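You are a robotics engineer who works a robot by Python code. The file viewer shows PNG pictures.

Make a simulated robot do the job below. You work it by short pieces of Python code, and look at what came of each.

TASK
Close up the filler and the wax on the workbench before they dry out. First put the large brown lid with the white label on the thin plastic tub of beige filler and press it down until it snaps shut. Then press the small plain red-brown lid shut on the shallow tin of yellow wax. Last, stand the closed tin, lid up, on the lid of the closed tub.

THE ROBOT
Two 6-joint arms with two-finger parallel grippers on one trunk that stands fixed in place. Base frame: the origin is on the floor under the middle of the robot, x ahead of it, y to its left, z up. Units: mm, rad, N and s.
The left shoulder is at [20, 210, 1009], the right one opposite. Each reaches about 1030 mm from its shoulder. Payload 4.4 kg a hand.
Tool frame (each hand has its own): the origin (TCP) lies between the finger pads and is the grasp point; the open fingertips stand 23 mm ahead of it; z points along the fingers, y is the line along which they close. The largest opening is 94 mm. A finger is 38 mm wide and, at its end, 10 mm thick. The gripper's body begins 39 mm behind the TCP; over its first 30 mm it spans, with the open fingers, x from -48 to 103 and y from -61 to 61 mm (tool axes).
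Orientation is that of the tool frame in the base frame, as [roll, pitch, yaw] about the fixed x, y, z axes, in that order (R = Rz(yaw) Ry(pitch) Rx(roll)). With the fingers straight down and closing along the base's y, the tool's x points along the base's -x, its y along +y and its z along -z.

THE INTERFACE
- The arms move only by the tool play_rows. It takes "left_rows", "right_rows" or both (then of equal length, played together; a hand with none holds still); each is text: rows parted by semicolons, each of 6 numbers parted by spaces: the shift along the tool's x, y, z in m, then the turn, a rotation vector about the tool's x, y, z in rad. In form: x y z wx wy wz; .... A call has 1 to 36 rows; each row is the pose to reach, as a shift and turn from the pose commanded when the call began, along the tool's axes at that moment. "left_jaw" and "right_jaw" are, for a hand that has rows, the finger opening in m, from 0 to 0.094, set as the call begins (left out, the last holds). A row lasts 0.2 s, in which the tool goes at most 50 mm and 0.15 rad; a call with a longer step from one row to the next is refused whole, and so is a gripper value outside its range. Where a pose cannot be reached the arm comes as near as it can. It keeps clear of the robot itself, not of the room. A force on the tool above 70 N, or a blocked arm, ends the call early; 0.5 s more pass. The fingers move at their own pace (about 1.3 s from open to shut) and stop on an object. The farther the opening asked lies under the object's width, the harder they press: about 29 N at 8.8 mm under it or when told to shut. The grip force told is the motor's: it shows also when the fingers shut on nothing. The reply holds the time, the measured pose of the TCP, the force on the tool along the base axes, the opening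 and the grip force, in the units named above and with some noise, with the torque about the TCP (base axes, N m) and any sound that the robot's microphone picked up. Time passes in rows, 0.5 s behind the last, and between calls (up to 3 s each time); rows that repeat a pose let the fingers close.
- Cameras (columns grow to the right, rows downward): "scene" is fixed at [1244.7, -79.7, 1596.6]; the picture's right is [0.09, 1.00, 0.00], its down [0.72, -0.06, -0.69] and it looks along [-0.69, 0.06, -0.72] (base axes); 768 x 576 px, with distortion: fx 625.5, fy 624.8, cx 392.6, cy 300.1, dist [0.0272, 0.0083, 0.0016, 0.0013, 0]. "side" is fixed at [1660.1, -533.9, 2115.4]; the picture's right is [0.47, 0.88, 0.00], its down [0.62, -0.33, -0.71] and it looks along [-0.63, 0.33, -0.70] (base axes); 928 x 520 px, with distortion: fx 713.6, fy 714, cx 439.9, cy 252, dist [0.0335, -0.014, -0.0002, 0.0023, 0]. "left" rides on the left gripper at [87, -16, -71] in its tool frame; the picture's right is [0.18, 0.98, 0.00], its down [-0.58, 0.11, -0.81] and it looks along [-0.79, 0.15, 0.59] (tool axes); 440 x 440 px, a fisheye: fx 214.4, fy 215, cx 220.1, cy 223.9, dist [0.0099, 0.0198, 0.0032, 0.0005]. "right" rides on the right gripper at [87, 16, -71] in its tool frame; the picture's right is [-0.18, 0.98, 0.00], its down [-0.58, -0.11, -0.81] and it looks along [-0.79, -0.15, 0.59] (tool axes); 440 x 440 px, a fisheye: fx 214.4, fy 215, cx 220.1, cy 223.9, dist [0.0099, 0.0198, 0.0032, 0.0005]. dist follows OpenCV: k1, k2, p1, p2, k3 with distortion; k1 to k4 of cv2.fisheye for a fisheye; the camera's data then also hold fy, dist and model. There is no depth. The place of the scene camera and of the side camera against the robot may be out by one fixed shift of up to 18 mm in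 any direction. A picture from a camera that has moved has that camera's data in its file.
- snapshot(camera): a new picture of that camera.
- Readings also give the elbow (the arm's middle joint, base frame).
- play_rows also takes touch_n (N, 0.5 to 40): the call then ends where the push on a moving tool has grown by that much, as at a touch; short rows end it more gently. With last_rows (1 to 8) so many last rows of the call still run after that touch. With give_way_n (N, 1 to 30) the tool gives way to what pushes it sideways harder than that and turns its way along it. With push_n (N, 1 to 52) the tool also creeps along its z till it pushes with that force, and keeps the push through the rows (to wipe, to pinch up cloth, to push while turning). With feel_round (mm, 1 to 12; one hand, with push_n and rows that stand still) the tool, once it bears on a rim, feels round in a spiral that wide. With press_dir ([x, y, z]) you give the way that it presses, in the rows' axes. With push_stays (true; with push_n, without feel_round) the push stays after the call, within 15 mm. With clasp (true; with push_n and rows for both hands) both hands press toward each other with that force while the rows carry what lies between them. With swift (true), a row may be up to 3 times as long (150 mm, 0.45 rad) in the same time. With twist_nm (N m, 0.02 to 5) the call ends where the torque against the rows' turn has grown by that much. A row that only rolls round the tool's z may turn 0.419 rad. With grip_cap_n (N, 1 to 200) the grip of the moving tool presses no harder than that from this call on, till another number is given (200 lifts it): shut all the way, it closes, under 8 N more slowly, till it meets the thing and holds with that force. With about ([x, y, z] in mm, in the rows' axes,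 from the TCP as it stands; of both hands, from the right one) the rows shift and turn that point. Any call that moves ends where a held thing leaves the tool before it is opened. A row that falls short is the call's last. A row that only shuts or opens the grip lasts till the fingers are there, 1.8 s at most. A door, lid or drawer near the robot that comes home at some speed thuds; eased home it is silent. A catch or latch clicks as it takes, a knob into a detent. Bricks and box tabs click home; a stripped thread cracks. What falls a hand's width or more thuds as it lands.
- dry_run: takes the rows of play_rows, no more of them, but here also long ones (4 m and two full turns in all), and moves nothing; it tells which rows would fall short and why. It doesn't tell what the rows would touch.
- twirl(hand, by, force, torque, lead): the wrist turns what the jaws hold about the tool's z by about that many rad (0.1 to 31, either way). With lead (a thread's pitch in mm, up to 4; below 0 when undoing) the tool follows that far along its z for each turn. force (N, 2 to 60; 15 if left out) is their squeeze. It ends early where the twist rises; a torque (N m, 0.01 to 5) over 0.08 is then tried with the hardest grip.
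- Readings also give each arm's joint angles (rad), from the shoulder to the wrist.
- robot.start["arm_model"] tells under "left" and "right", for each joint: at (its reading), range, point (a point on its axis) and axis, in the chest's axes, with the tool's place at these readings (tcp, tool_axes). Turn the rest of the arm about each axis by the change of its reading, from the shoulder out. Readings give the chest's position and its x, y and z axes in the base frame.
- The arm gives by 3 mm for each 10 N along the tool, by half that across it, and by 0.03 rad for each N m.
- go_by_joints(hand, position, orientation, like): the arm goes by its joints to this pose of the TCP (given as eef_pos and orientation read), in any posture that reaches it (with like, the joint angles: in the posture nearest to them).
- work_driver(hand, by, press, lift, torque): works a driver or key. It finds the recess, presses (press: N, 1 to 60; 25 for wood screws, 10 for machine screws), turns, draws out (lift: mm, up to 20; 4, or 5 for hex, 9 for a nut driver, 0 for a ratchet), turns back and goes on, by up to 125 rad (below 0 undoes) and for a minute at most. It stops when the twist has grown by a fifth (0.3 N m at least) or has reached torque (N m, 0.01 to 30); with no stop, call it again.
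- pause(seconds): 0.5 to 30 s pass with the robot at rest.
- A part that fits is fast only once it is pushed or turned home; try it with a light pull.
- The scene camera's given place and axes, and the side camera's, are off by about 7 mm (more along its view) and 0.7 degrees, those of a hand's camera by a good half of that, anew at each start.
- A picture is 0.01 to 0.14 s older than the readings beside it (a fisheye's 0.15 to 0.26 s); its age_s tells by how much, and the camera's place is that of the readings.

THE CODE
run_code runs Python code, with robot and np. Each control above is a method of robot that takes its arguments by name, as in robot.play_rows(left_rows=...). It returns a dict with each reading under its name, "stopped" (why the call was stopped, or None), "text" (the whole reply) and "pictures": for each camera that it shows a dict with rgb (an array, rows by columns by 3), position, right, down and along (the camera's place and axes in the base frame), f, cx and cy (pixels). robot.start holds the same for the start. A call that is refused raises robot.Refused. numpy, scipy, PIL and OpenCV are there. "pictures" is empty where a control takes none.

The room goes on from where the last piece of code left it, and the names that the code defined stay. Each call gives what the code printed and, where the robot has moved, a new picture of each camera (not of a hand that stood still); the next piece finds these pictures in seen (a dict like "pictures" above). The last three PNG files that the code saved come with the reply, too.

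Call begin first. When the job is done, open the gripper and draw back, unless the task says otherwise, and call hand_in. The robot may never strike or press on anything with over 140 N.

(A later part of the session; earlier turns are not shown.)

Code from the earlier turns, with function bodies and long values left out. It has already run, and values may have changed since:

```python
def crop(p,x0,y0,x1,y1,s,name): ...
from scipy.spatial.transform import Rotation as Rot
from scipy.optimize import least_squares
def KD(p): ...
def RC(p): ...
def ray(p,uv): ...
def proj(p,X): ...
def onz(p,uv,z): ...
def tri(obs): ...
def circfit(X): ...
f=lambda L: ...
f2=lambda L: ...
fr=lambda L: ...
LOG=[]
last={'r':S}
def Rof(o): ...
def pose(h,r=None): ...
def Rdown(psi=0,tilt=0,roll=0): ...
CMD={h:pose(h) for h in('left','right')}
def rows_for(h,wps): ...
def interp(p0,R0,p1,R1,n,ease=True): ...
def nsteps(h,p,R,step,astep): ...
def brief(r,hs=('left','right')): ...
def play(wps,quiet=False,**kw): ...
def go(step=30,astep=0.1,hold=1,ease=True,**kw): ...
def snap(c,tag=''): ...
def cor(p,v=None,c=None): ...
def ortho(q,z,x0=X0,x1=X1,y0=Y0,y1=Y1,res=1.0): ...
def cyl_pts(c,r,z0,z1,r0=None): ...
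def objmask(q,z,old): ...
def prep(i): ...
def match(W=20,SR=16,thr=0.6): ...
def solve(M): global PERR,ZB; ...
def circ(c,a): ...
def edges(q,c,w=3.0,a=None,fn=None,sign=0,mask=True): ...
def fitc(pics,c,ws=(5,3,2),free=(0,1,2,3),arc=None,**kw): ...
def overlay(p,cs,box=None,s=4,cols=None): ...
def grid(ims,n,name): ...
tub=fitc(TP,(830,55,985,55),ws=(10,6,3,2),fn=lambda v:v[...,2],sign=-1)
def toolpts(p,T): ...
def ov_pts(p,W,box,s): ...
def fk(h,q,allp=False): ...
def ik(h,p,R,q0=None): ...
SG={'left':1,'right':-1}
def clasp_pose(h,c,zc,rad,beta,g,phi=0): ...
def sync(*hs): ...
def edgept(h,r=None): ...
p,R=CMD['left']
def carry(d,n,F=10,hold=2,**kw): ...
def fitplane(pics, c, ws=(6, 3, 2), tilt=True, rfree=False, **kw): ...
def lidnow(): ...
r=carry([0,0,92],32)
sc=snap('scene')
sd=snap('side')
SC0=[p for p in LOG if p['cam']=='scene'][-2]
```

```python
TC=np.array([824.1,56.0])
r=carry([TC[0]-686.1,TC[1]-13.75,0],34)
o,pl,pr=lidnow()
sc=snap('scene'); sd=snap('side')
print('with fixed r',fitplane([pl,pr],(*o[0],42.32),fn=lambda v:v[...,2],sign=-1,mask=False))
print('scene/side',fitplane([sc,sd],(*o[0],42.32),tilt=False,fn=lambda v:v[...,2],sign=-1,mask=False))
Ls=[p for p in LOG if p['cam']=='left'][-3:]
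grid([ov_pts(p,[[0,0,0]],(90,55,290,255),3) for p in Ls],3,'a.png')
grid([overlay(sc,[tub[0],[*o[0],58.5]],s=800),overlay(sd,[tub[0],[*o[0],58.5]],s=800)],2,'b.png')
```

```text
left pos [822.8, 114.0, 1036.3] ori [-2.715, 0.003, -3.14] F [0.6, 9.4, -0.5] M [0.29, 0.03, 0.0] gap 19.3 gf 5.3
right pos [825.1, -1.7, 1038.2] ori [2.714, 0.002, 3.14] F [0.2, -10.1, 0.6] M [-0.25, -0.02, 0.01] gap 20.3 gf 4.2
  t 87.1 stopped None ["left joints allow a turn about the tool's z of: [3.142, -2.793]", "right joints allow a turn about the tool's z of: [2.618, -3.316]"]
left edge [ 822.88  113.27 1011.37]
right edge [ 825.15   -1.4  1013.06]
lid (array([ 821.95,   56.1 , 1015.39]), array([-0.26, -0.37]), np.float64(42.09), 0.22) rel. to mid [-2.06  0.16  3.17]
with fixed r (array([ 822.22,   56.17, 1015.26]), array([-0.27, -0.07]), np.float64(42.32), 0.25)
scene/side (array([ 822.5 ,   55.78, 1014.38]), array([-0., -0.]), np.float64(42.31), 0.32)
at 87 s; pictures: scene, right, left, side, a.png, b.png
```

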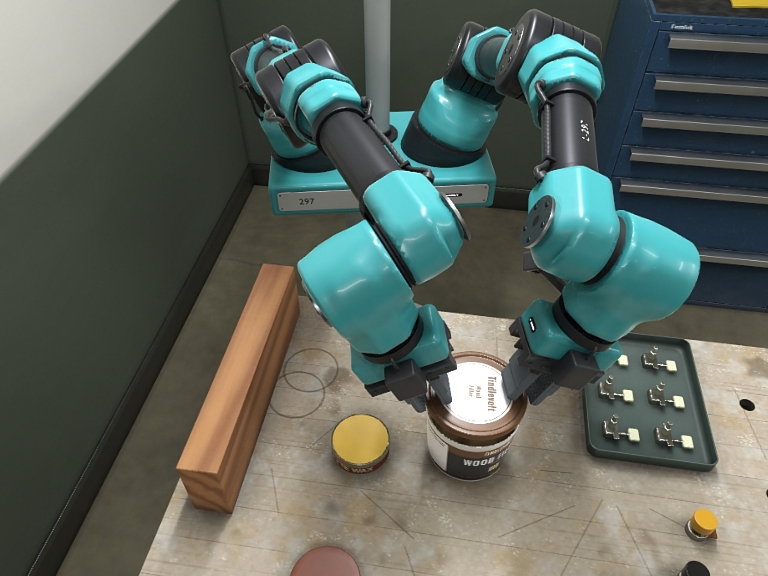

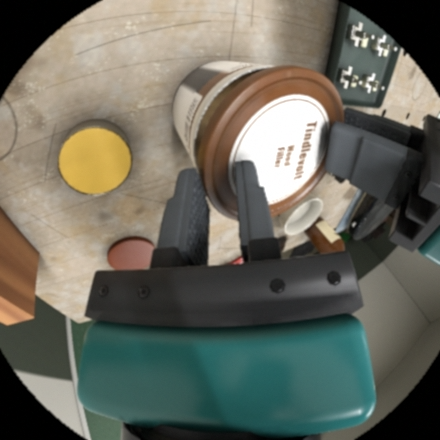

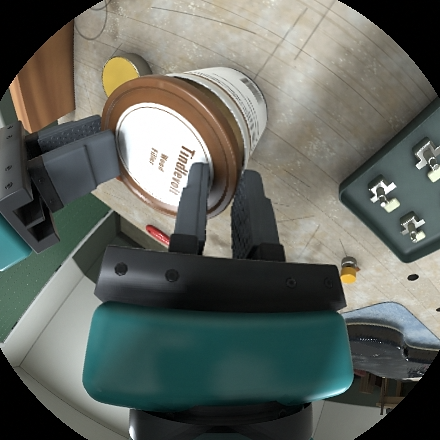

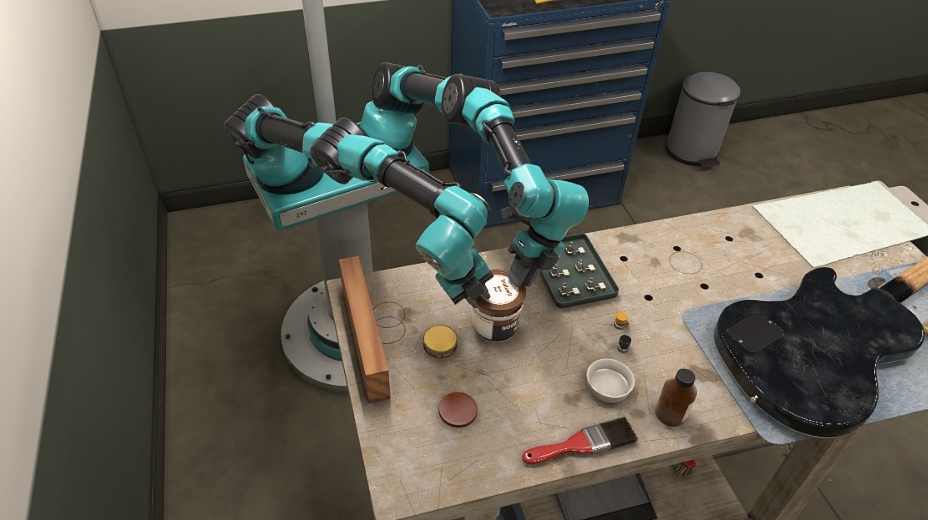

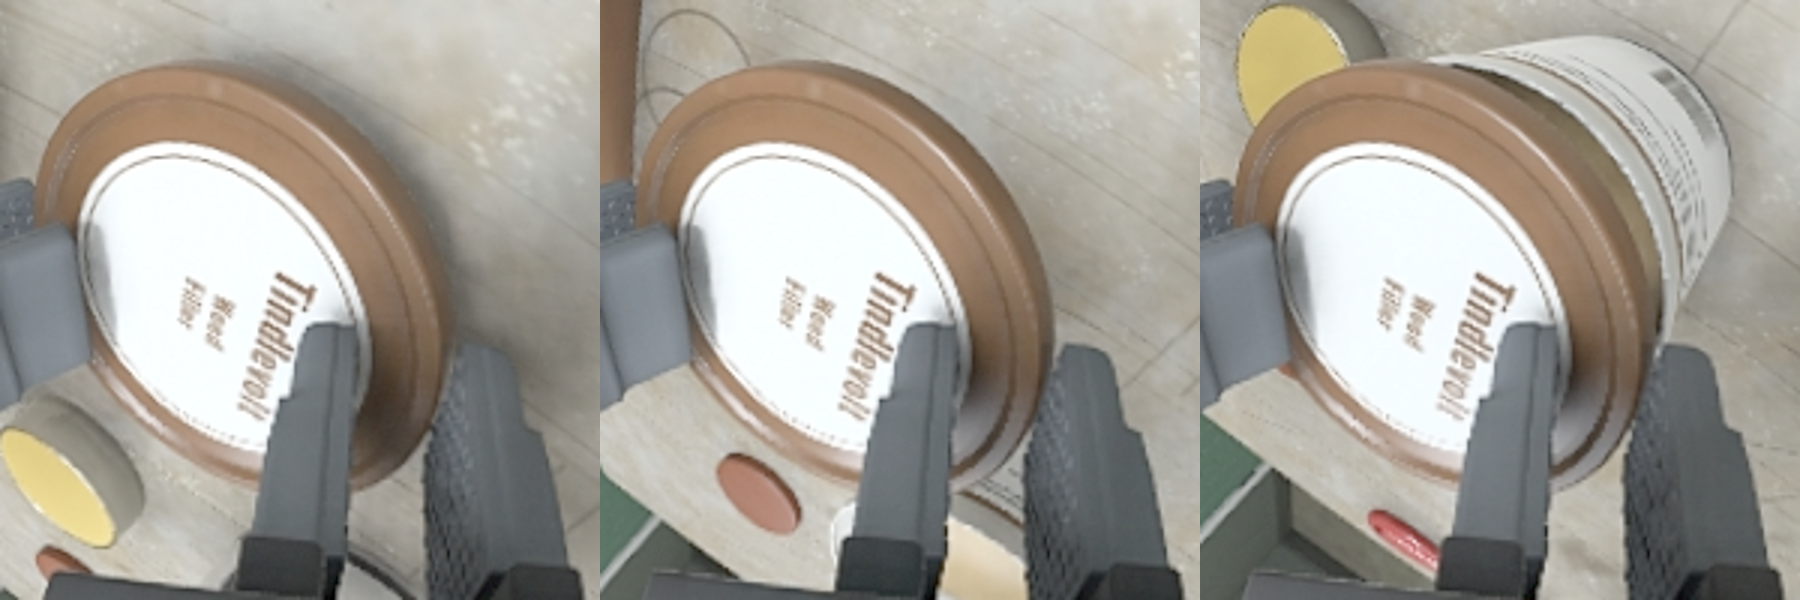

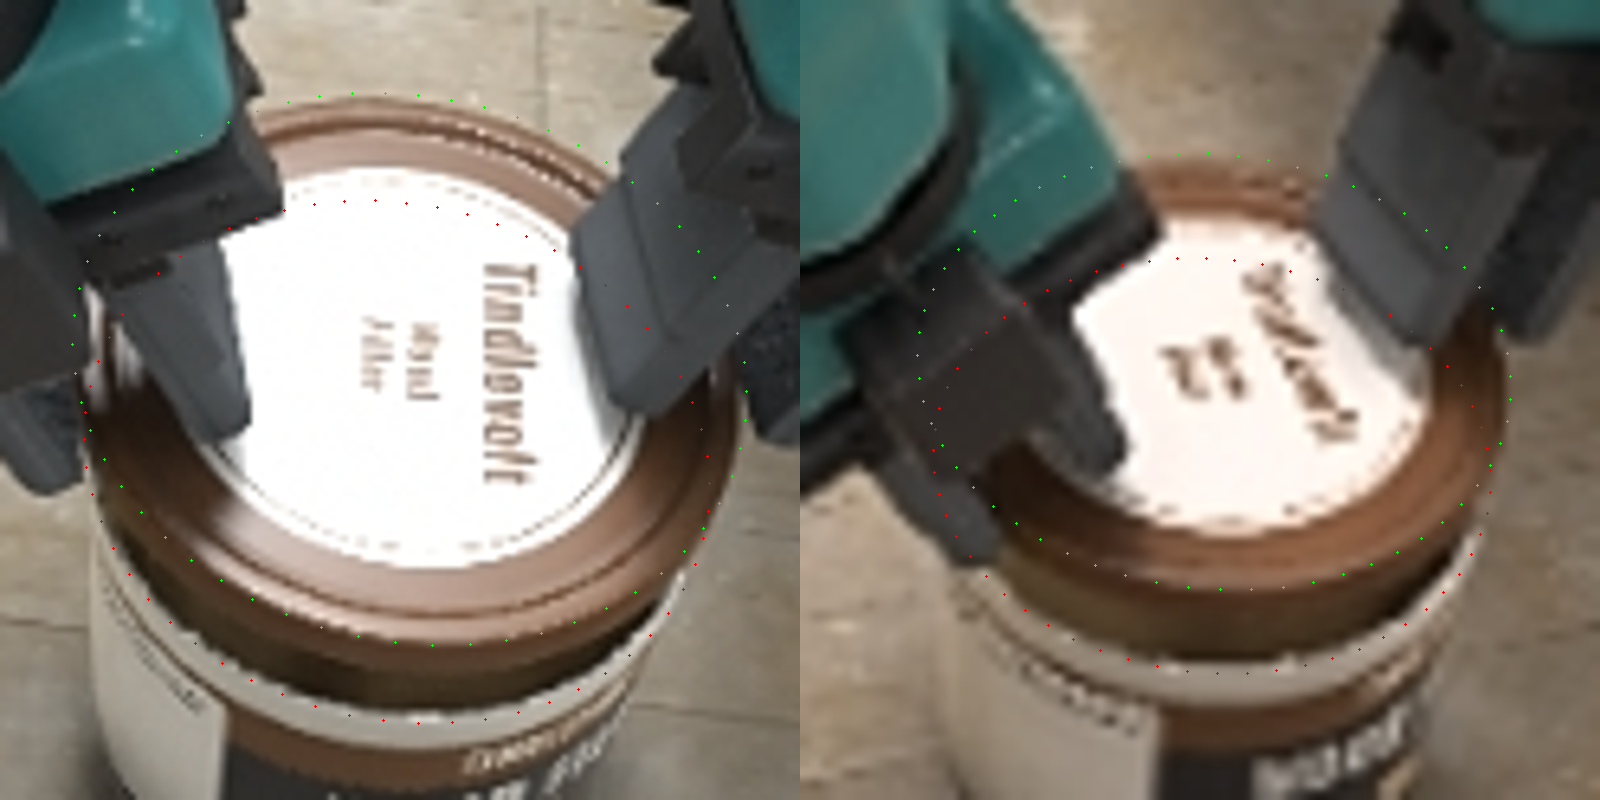

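```python
def lidcheck():
    o,pl,pr=lidnow(); sc=snap('scene'); sd=snap('side')
    print('hands fixed r',fitplane([pl,pr],(*o[0],42.32),fn=lambda v:v[...,2],sign=-1,mask=False))
    o2=fitplane([sc,sd],(*o[0],42.32),tilt=False,fn=lambda v:v[...,2],sign=-1,mask=False); print('scene/side',o2)
    grid([overlay(sc,[tub[0],[*o2[0],58.5]],s=800),overlay(sd,[tub[0],[*o2[0],58.5]],s=800)],2,'b.png')
    grid([ov_pts(pl,[[0,0,0]],(90,55,290,255),4.5),ov_pts(pr,[[0,0,0]],(160,50,360,250),4.5)],2,'a.png')
    return o,o2
r=carry([1.8,0,-13],10)
o,o2=lidcheck()
```

```text
left pos [825.5, 114.9, 1022.6] ori [-2.715, 0.003, -3.138] F [-0.2, 9.9, -0.1] M [0.25, -0.07, 0.0] gap 19.3 gf 4.5
right pos [826.3, -2.4, 1024.9] ori [2.714, 0.002, 3.14] F [0.0, -10.8, -0.8] M [-0.28, 0.07, 0.05] gap 20.3 gf 4.3
  t 90.0 stopped None ["left joints allow a turn about the tool's z of: [3.142, -2.793]", "right joints allow a turn about the tool's z of: [2.618, -3.316]"]
left edge [825.58 114.17 997.67]
right edge [826.35  -2.1  999.76]
lid (array([ 824.01,   55.87, 1002.3 ]), array([-0.89, -0.41]), np.float64(42.13), 0.19) rel. to mid [-1.96 -0.17  3.59]
hands fixed r (array([ 824.15,   55.87, 1002.24]), array([-0.88, -0.17]), np.float64(42.32), 0.29)
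scene/side (array([ 825.21,   55.85, 1002.3 ]), array([-0., -0.]), np.float64(42.04), 0.29)
at 90 s; pictures: scene, right, left, side, b.png, a.png
```

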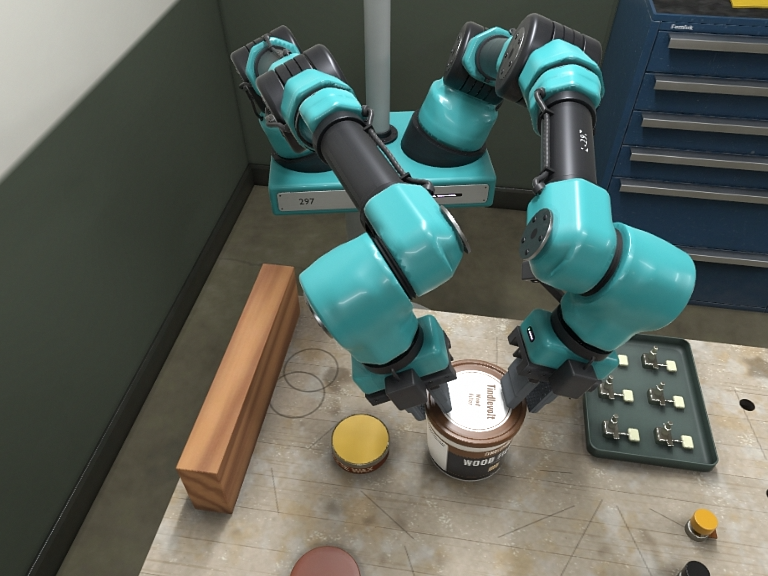

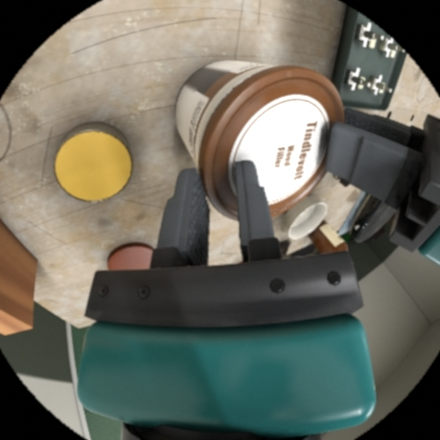

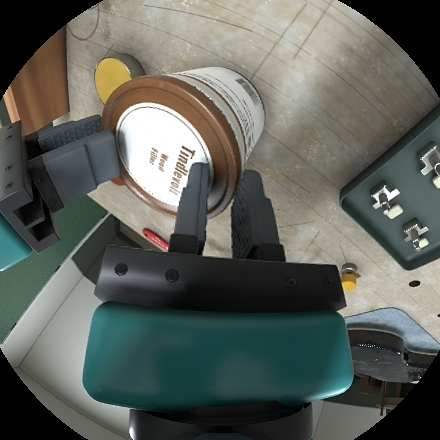

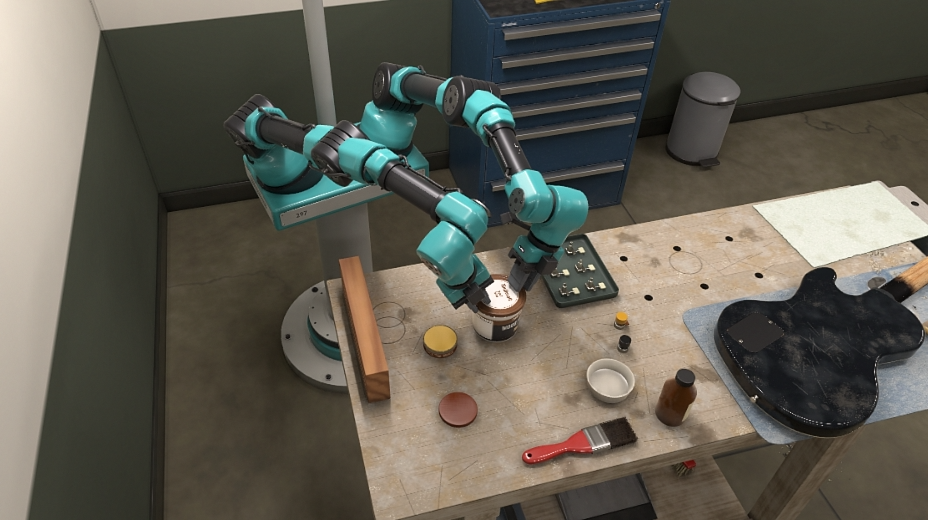

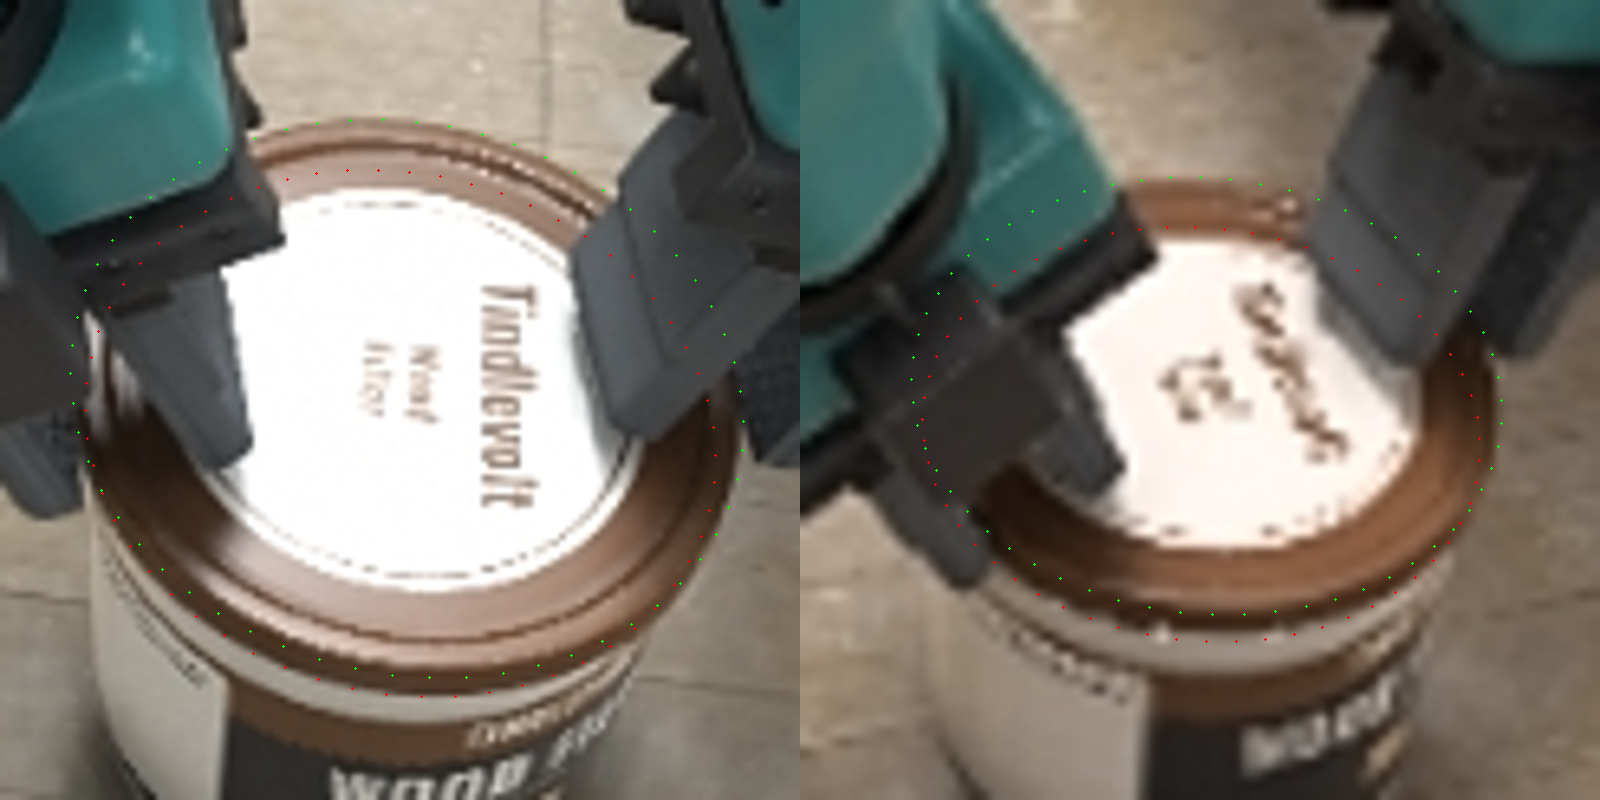

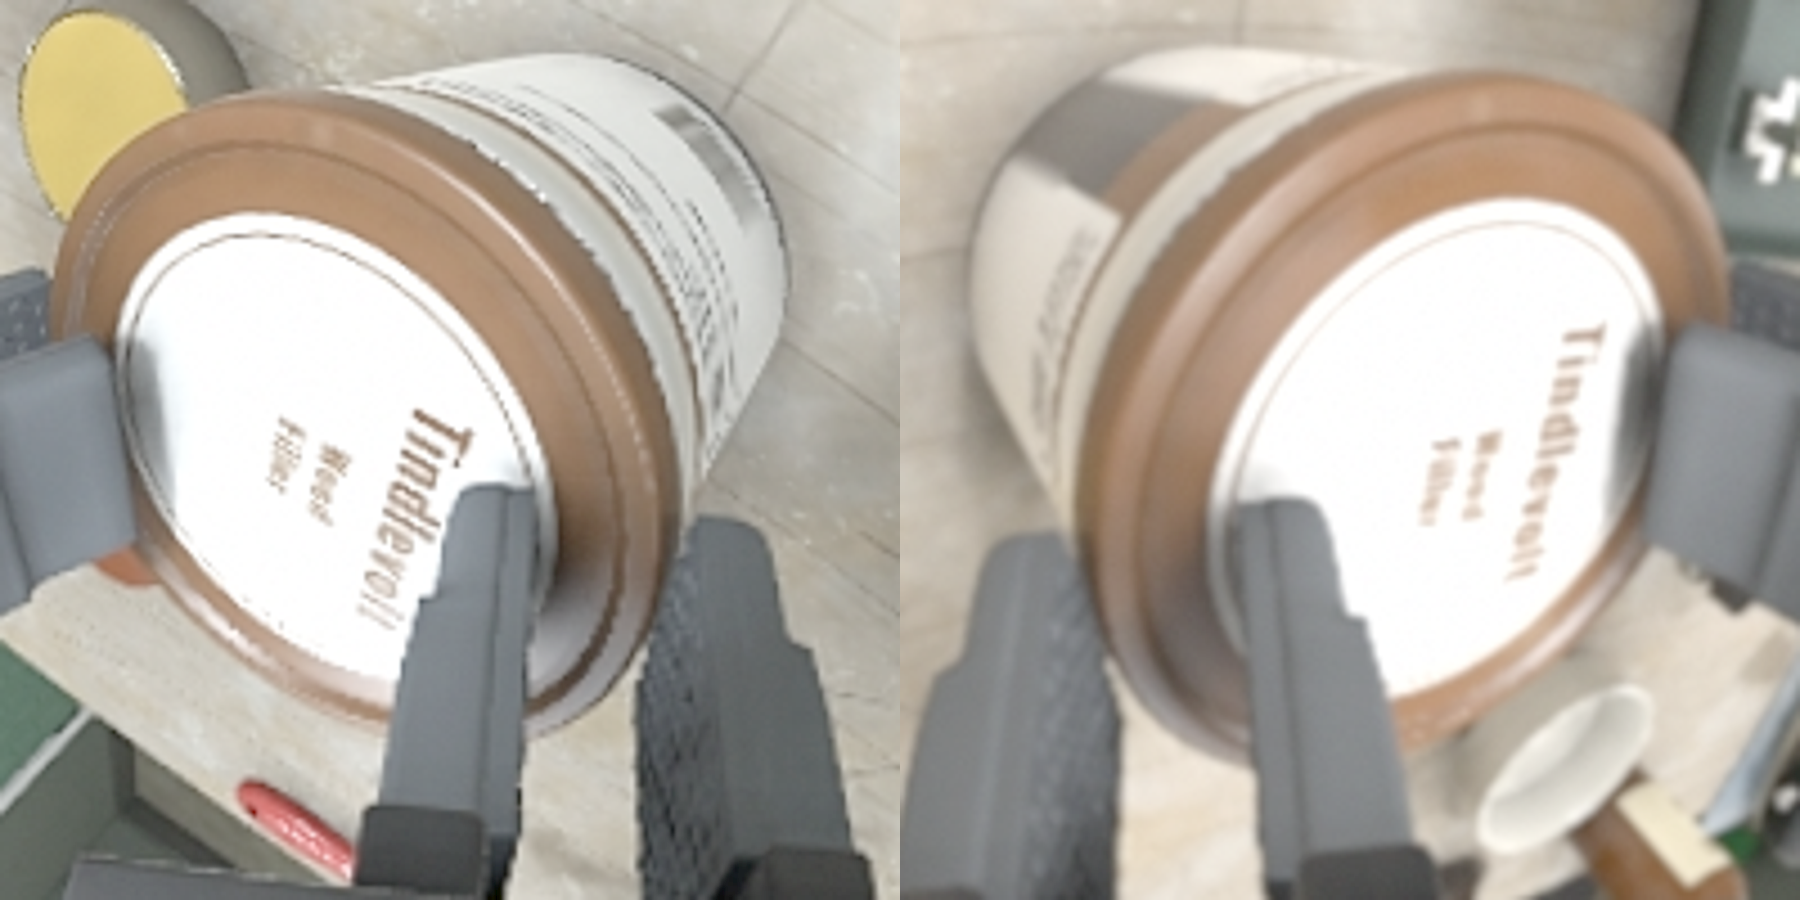

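```python
def carry2(dl,dr,n,F=10,hold=3):
    D={'left':np.array(dl,float),'right':np.array(dr,float)}
    W={h:interp(*CMD[h],CMD[h][0]+D[h],CMD[h][1],n)+[(CMD[h][0]+D[h],CMD[h][1])]*hold for h in SG}
    r=play(W,clasp=True,push_n=F,quiet=True)
    print([(h,edgept(h)[0],r[h+'_contact_force'],r[h+'_moment']) for h in SG],r['stopped'],[l for l in r['text'].split('\n') if 'sound' in l or 'heard' in l or 'click' in l])
    return r
r=carry2([-0.4,0,-2.5],[-0.4,0,-3.7],4)
for i in range(7):
    r=carry2([0,0,-1.3],[0,0,-1.3],2)
    if r['left_contact_force'][2]+r['right_contact_force'][2]>3: break
o,o2=lidcheck()
```

```text
[('left', array([824.68, 113.07, 994.67]), [-0.6, 9.7, 0.3], [0.29, -0.02, -0.05]), ('right', array([826.03,  -1.6 , 996.46]), [-0.6, -9.7, -0.5], [-0.25, 0.02, 0.03])] None []
[('left', array([824.18, 113.27, 995.47]), [-0.3, 9.4, -0.7], [0.24, -0.04, -0.01]), ('right', array([826.83,  -2.1 , 994.56]), [-0.5, -9.4, 0.1], [-0.23, -0.01, 0.06])] None []
[('left', array([824.6 , 113.58, 993.91]), [-0.1, 8.9, 1.7], [0.21, 0.03, -0.02]), ('right', array([826.63,  -2.21, 994.1 ]), [0.0, -9.3, 0.7], [-0.24, 0.01, 0.06])] None []
[('left', array([824.88, 113.92, 990.49]), [-0.1, 9.9, -0.8], [0.23, -0.01, -0.04]), ('right', array([826.33,  -1.61, 991.  ]), [0.7, -9.3, -0.6], [-0.21, -0.04, 0.04])] None []
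[('left', array([823.53, 114.19, 990.35]), [0.1, 10.4, -1.0], [0.21, 0.02, -0.02]), ('right', array([825.98,  -2.22, 990.24]), [0.3, -10.2, -0.9], [-0.25, -0.01, 0.04])] None []
[('left', array([823.58, 114.49, 989.05]), [-0.8, 9.5, -0.3], [0.24, -0.05, -0.02]), ('right', array([827.88,  -1.17, 988.66]), [-0.9, -10.7, 0.3], [-0.26, 0.01, 0.04])] None []
[('left', array([824.23, 112.49, 987.85]), [-1.1, 10.2, 0.6], [0.22, -0.02, -0.05]), ('right', array([825.63,  -0.69, 988.54]), [1.9, -11.0, 1.0], [-0.24, -0.06, 0.06])] None []
[('left', array([824.43, 113.45, 987.81]), [-0.7, 10.6, 2.4], [0.25, 0.02, -0.02]), ('right', array([826.03,  -1.9 , 987.47]), [0.4, -9.8, 1.2], [-0.26, -0.05, 0.04])] None []
lid (array([823.31,  55.37, 991.02]), array([-0.03, -0.25]), np.float64(41.97), 0.16) rel. to mid [-1.92 -0.41  3.38]
hands fixed r (array([823.68,  55.42, 990.87]), array([-0.04,  0.18]), np.float64(42.31), 0.18)
scene/side (array([824.43,  55.7 , 991.17]), array([-0., -0.]), np.float64(42.32), 0.2)
at 100 s; pictures: scene, right, left, side, b.png, a.png
```

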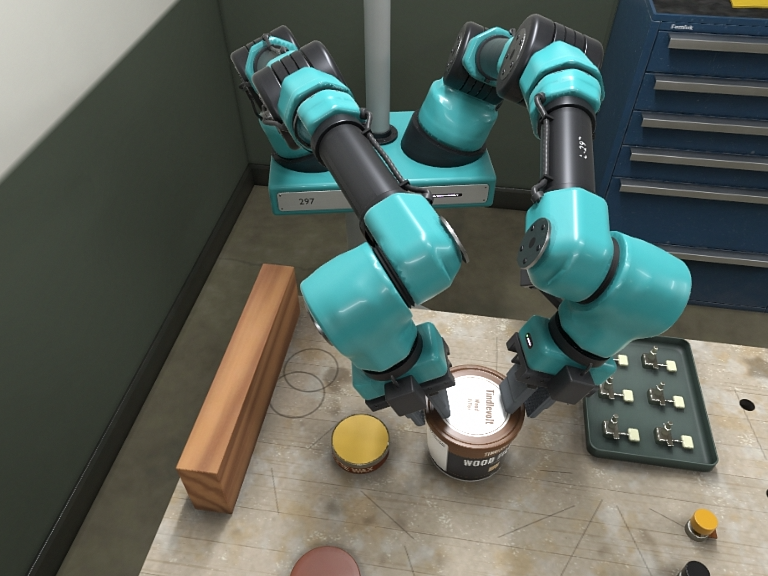

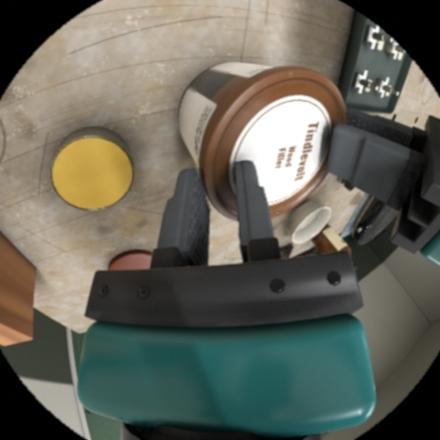

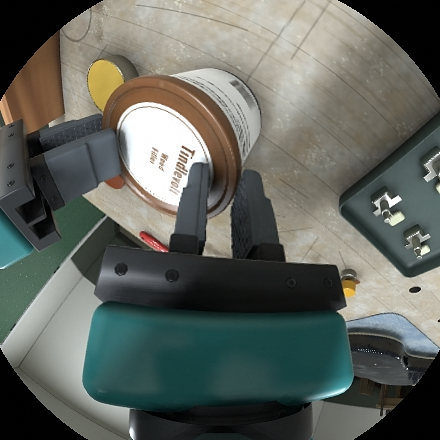

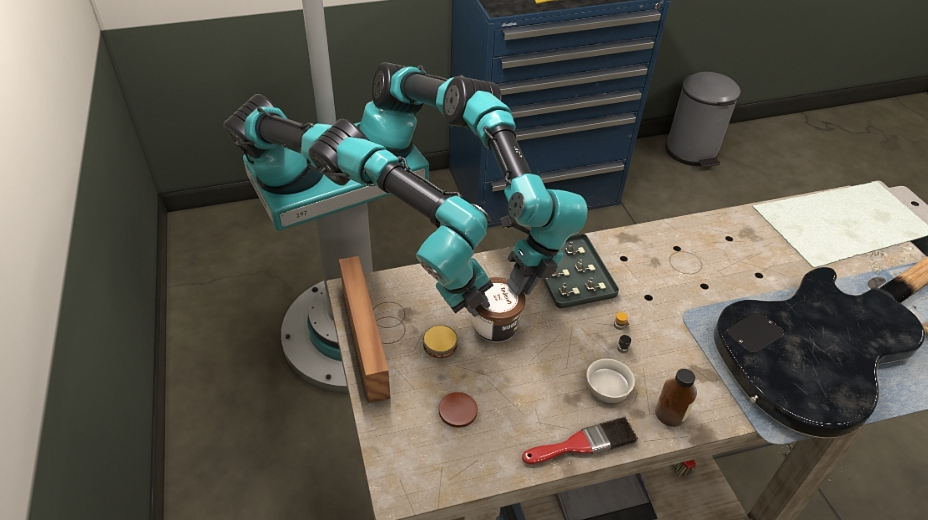

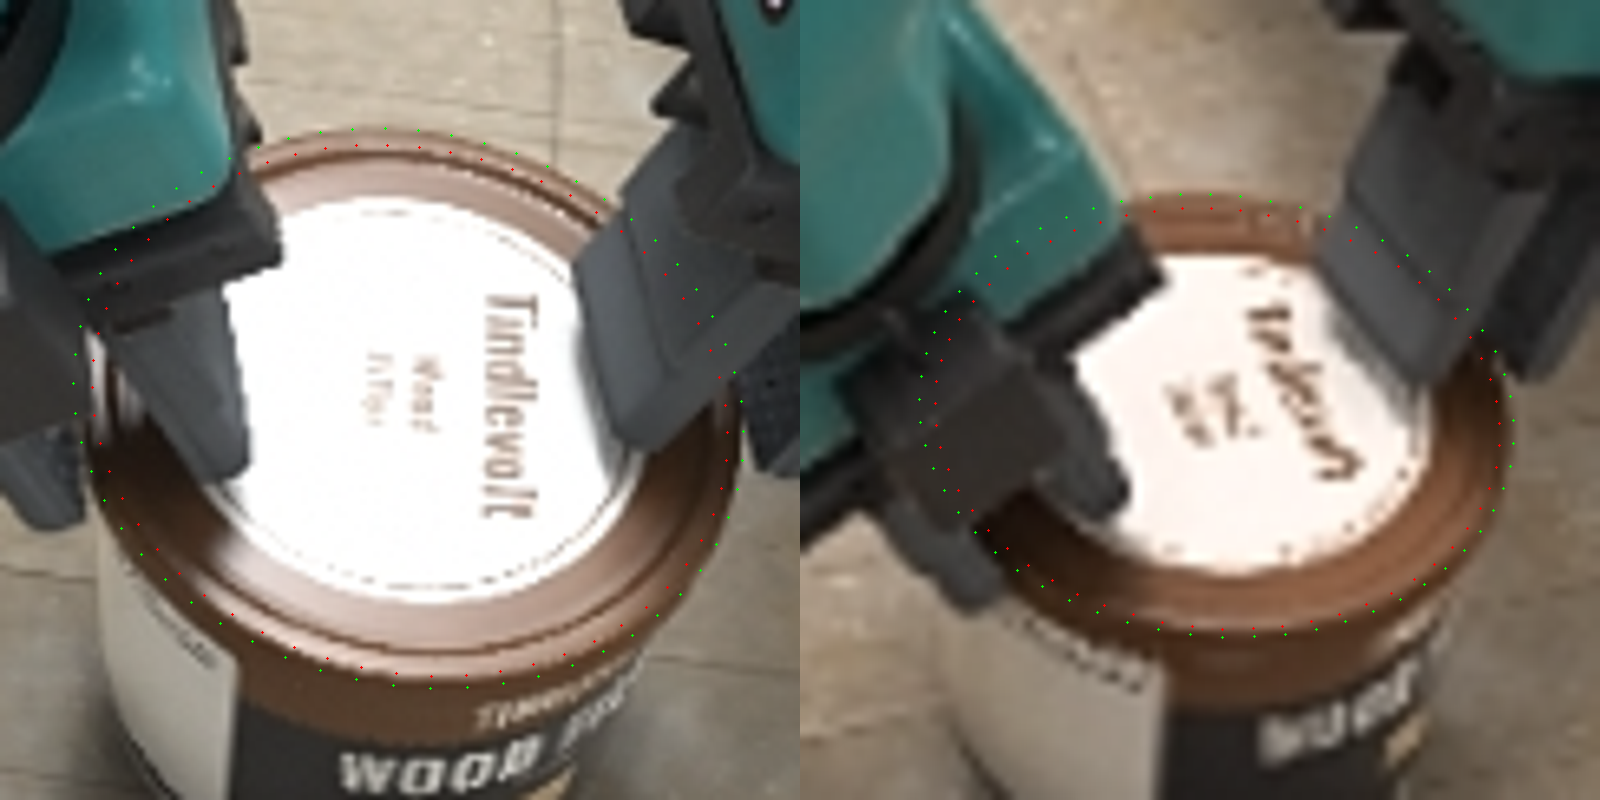

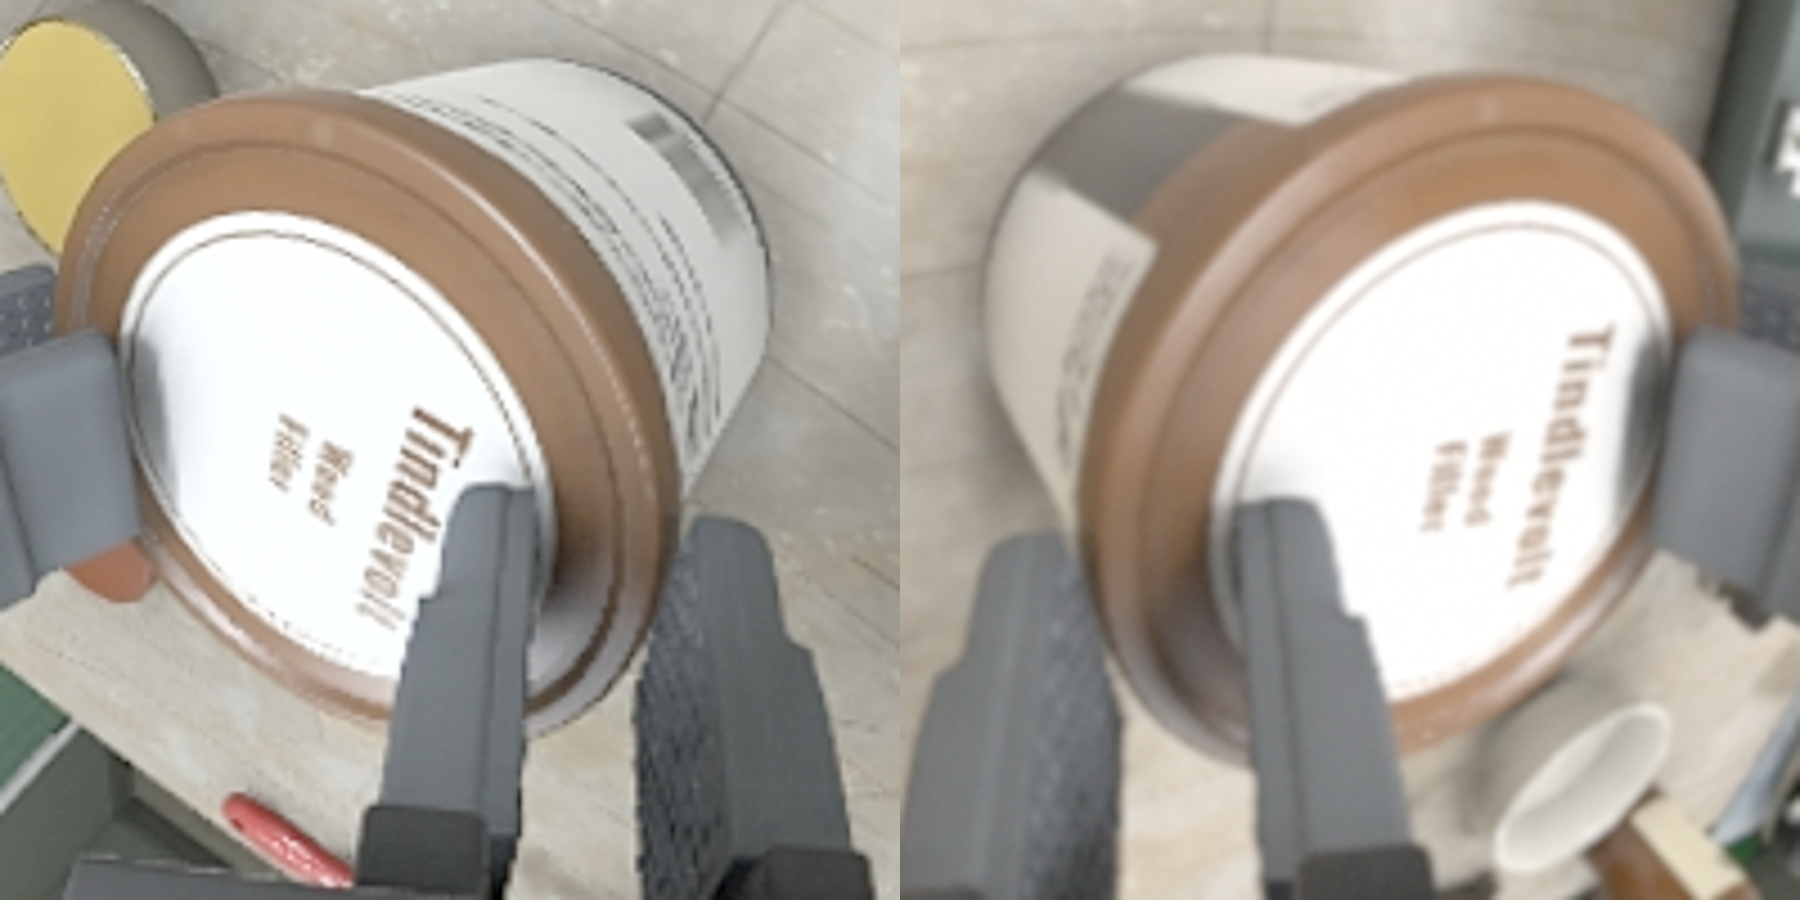

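```python
sync()
go(left=(CMD['left'][0]+[0,8,0.5],None),right=(CMD['right'][0]+[0,-8,0.5],None),step=1.5,hold=1)
go(left=(CMD['left'][0]+[0,15,35],None),right=(CMD['right'][0]+[0,-15,35],None),step=8,hold=0,quiet=True)
go(right=((700,-230,1110),Rdown(0)),hold=0,quiet=True)
r=go(left=((824,56,1045),Rdown(0)),left_jaw=0.0,step=15,hold=3)
pl=snap('left'); sc=snap('scene'); sd=snap('side')
o2=fitplane([sc,sd,pl],(824,56,991,42.32),fn=lambda v:v[...,2],sign=-1,mask=False); print(o2)
```

```text
left pos [825.0, 117.8, 1011.0] ori [-2.703, 0.002, -3.139] F [-0.4, -0.3, 0.4] M [-0.02, -0.01, 0.0] gap 17.6 gf 0.1
right pos [825.3, -5.3, 1011.6] ori [2.707, 0.003, -3.141] F [0.9, -1.1, 0.8] M [0.0, -0.02, 0.0] gap 18.5 gf 0.0
  t 101.5 stopped None ["left joints allow a turn about the tool's z of: [3.142, -2.793]", "right joints allow a turn about the tool's z of: [2.618, -3.142]", 'heard: snap']
left pos [824.4, 53.1, 1041.5] ori [-3.127, -0.006, 3.135] F [-0.3, -0.2, -0.1] M [-0.01, -0.03, -0.02] gap 0.0 gf 23.1
  t 107.1 stopped None ["left joints allow a turn about the tool's z of: [3.316, -2.618]"]
(array([823.92,  56.33, 990.83]), array([ 0.81, -0.2 ]), np.float64(42.32), 0.32)
at 107 s; pictures: scene, right, left, side
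```

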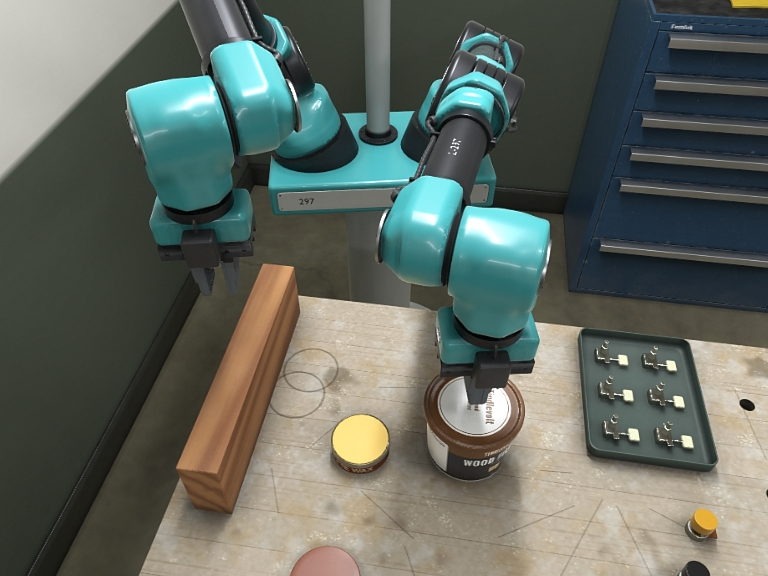

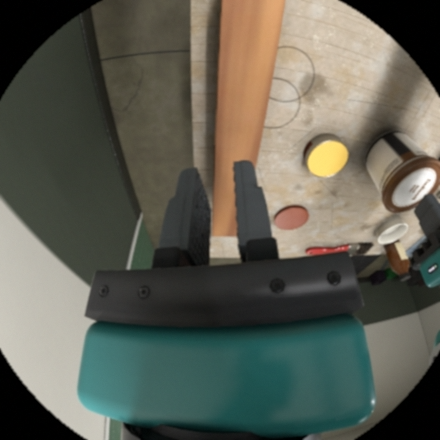

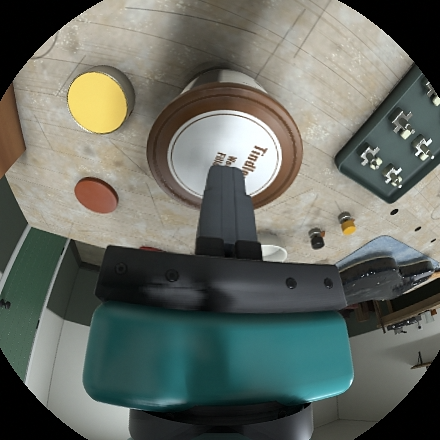

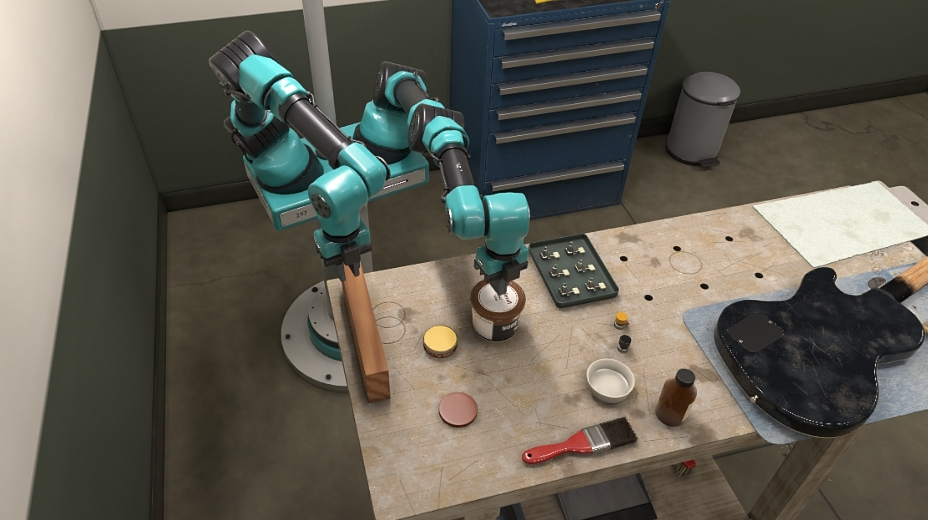

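```python
sync('left')
go(left=((824.3,56,1022),Rdown(0)),step=6,hold=1)
sync('left')
r=go(left=((824.3,56,1008),Rdown(0)),step=1.0,ease=False,hold=0,touch_n=2)
for F in(8,16,25):
    r=play({'left':[CMD['left']]*8},push_n=F)
pl=snap('left'); sc=snap('scene'); sd=snap('side')
o2=fitplane([sc,sd,pl],(824,56,991,42.32),fn=lambda v:v[...,2],sign=-1,mask=False); print(o2)
```

```text
left pos [822.3, 55.7, 1023.1] ori [3.137, 0.005, -3.14] F [0.9, -0.7, 0.2] M [-0.01, 0.01, 0.03] gap 0.0 gf 22.4
  t 108.2 stopped None ["left joints allow a turn about the tool's z of: [3.316, -2.618]"]
left pos [825.1, 55.0, 1015.5] ori [3.138, -0.003, -3.14] F [0.5, -1.3, 0.5] M [0.05, -0.02, 0.02] gap 0.0 gf 23.2
  t 110.8 stopped stopped in row 11 (left hand): the force on the tool changed by as much as was asked; the commanded pose now lies on the row's line, as far along as the tool got ["left joints allow a turn about the tool's z of: [3.316, -2.618]", "stopped in row 11 (left hand): the force on the tool changed by as much as was asked; the commanded pose now lies on the row's line, as far along as the tool got"]
left pos [825.0, 55.0, 1015.4] ori [3.138, -0.001, -3.14] F [-1.4, -0.5, 9.2] M [0.04, 0.04, 0.01] gap 0.0 gf 22.2
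  t 112.8 stopped None ["left joints allow a turn about the tool's z of: [3.316, -2.618]"]
left pos [824.9, 55.1, 1015.3] ori [3.139, 0.0, -3.14] F [1.4, -1.3, 14.5] M [-0.03, 0.04, 0.02] gap 0.0 gf 23.0
  t 114.5 stopped None ["left joints allow a turn about the tool's z of: [3.316, -2.618]"]
left pos [824.8, 55.1, 1015.2] ori [3.138, 0.005, -3.14] F [2.7, -1.4, 25.9] M [0.01, 0.11, -0.02] gap 0.0 gf 22.5
  t 116.3 stopped None ["left joints allow a turn about the tool's z of: [3.316, -2.618]"]
(array([823.69,  56.21, 990.6 ]), array([0.27, 0.39]), np.float64(42.31), 0.16)
at 116 s; pictures: scene, left, side
```

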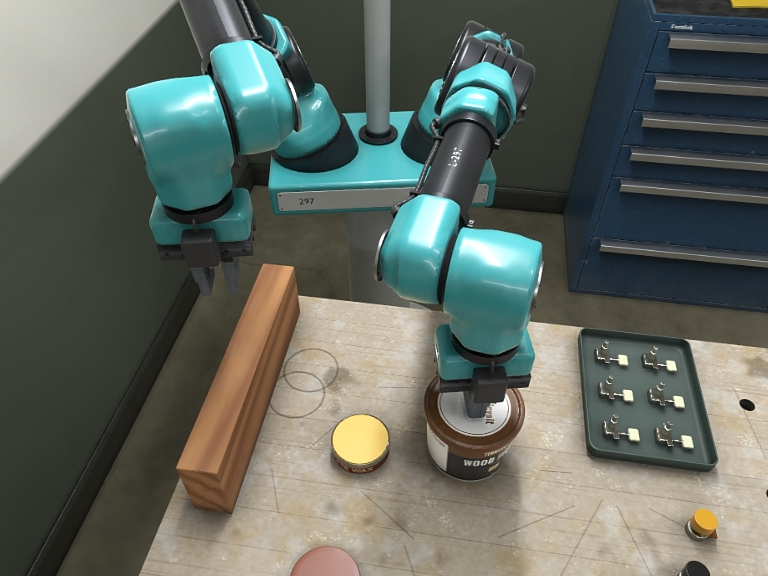

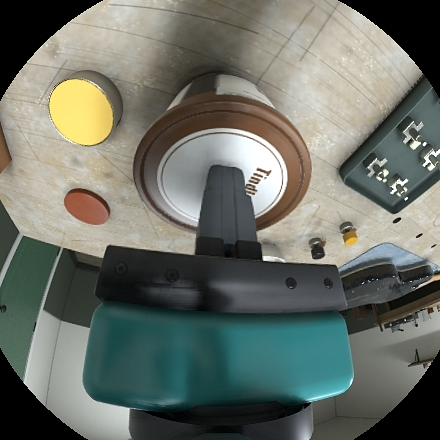

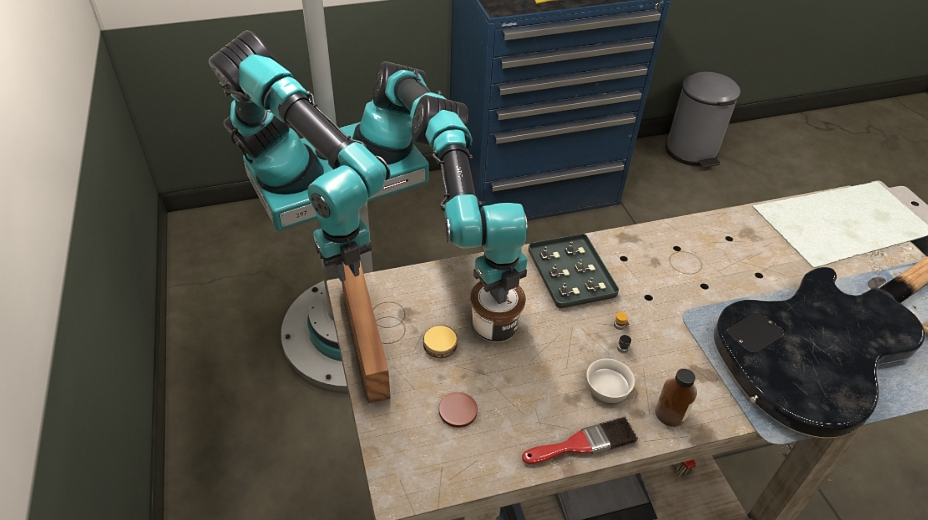

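```python
def heard(r): return [l for l in r['text'].split('\n') if 'heard' in l or 'reach' in l]
sync('left')
r=go(left=(CMD['left'][0]+[0,0,22],None),step=4,hold=1,quiet=True); print(pose('left')[0],heard(r))
Rt=Rdown(0,-0.2); tip=np.array([19,0,23.])
for a in np.radians([180,120,60,0,-60,-120]):
    c=np.array([824+44*np.cos(a),56+44*np.sin(a),0])
    sync('left')
    r=go(left=(c+[0,0,1002]-Rt@tip,Rt),step=15,astep=0.06,hold=1,quiet=True); hs=heard(r)
    sync('left')
    r=go(left=(c+[0,0,986]-Rt@tip,Rt),step=1.5,ease=False,hold=0,touch_n=2,quiet=True); hs+=heard(r)
    z0=(pose('left')[0]+pose('left')[1]@tip)
    r=play({'left':[CMD['left']]*8},push_n=18,press_dir=list(CMD['left'][1].T@[0,0,-1.]),quiet=True); hs+=heard(r)
    print(round(np.degrees(a)),z0,pose('left')[0]+pose('left')[1]@tip,r['left_contact_force'],hs)
    r=go(left=(CMD['left'][0]+[0,0,16],None),step=4,hold=1,quiet=True); print('   up',(pose('left')[0]+pose('left')[1]@tip)[2],heard(r))
sync('left')
r=go(left=((800,70,1070),Rdown(0)),step=15,hold=2)
pl=snap('left'); sc=snap('scene'); sd=snap('side')
o2=fitplane([sc,sd,pl],(824,56,991,42.32),fn=lambda v:v[...,2],sign=-1,mask=False); print(o2)
```

```text
[ 825.    55.3 1023.2] []
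180 [779.77  56.73 993.87] [779.77  56.8  993.37] [-0.2, -0.2, 20.2] []
   up 999.6697412976335 []
120 [801.95  95.83 992.48] [801.9   95.78 992.06] [0.9, -0.5, 19.9] []
   up 999.255728912175 []
60 [845.97  93.2  991.63] [845.87  93.18 991.17] [2.9, -2.9, 18.0] []
   up 999.2402451070561 []
0 [857.07  70.5  995.37] [857.46  71.27 992.77] [7.3, -2.8, 18.3] ['left hand out of reach, approached as far as the arm can: row 2 (row 2: the arm is stretched; short by 9.0 mm and 0.0 rad)', 'left hand out of reach, approached as far as the arm can: row 5 (row 5: the arm is stretched; short by 4.0 mm and 0.0 rad)']
   up 999.3839891523799 []
-60 [847.53  18.24 992.84] [847.46  18.03 992.27] [3.5, 0.9, 19.4] []
   up 999.0557289121751 []
-120 [802.34  19.13 993.34] [802.2   19.14 992.91] [1.6, -0.7, 15.7] []
   up 998.212145602769 []
left pos [799.5, 69.4, 1071.2] ori [-3.139, 0.0, 3.14] F [0.1, 0.6, 0.4] M [0.01, -0.03, -0.04] gap 0.0 gf 22.9
  t 156.6 stopped None ["left joints allow a turn about the tool's z of: [3.316, -2.618]"]
(array([823.8 ,  56.41, 991.26]), array([0.23, 0.01]), np.float64(42.23), 0.21)
at 157 s; pictures: scene, left, side
```

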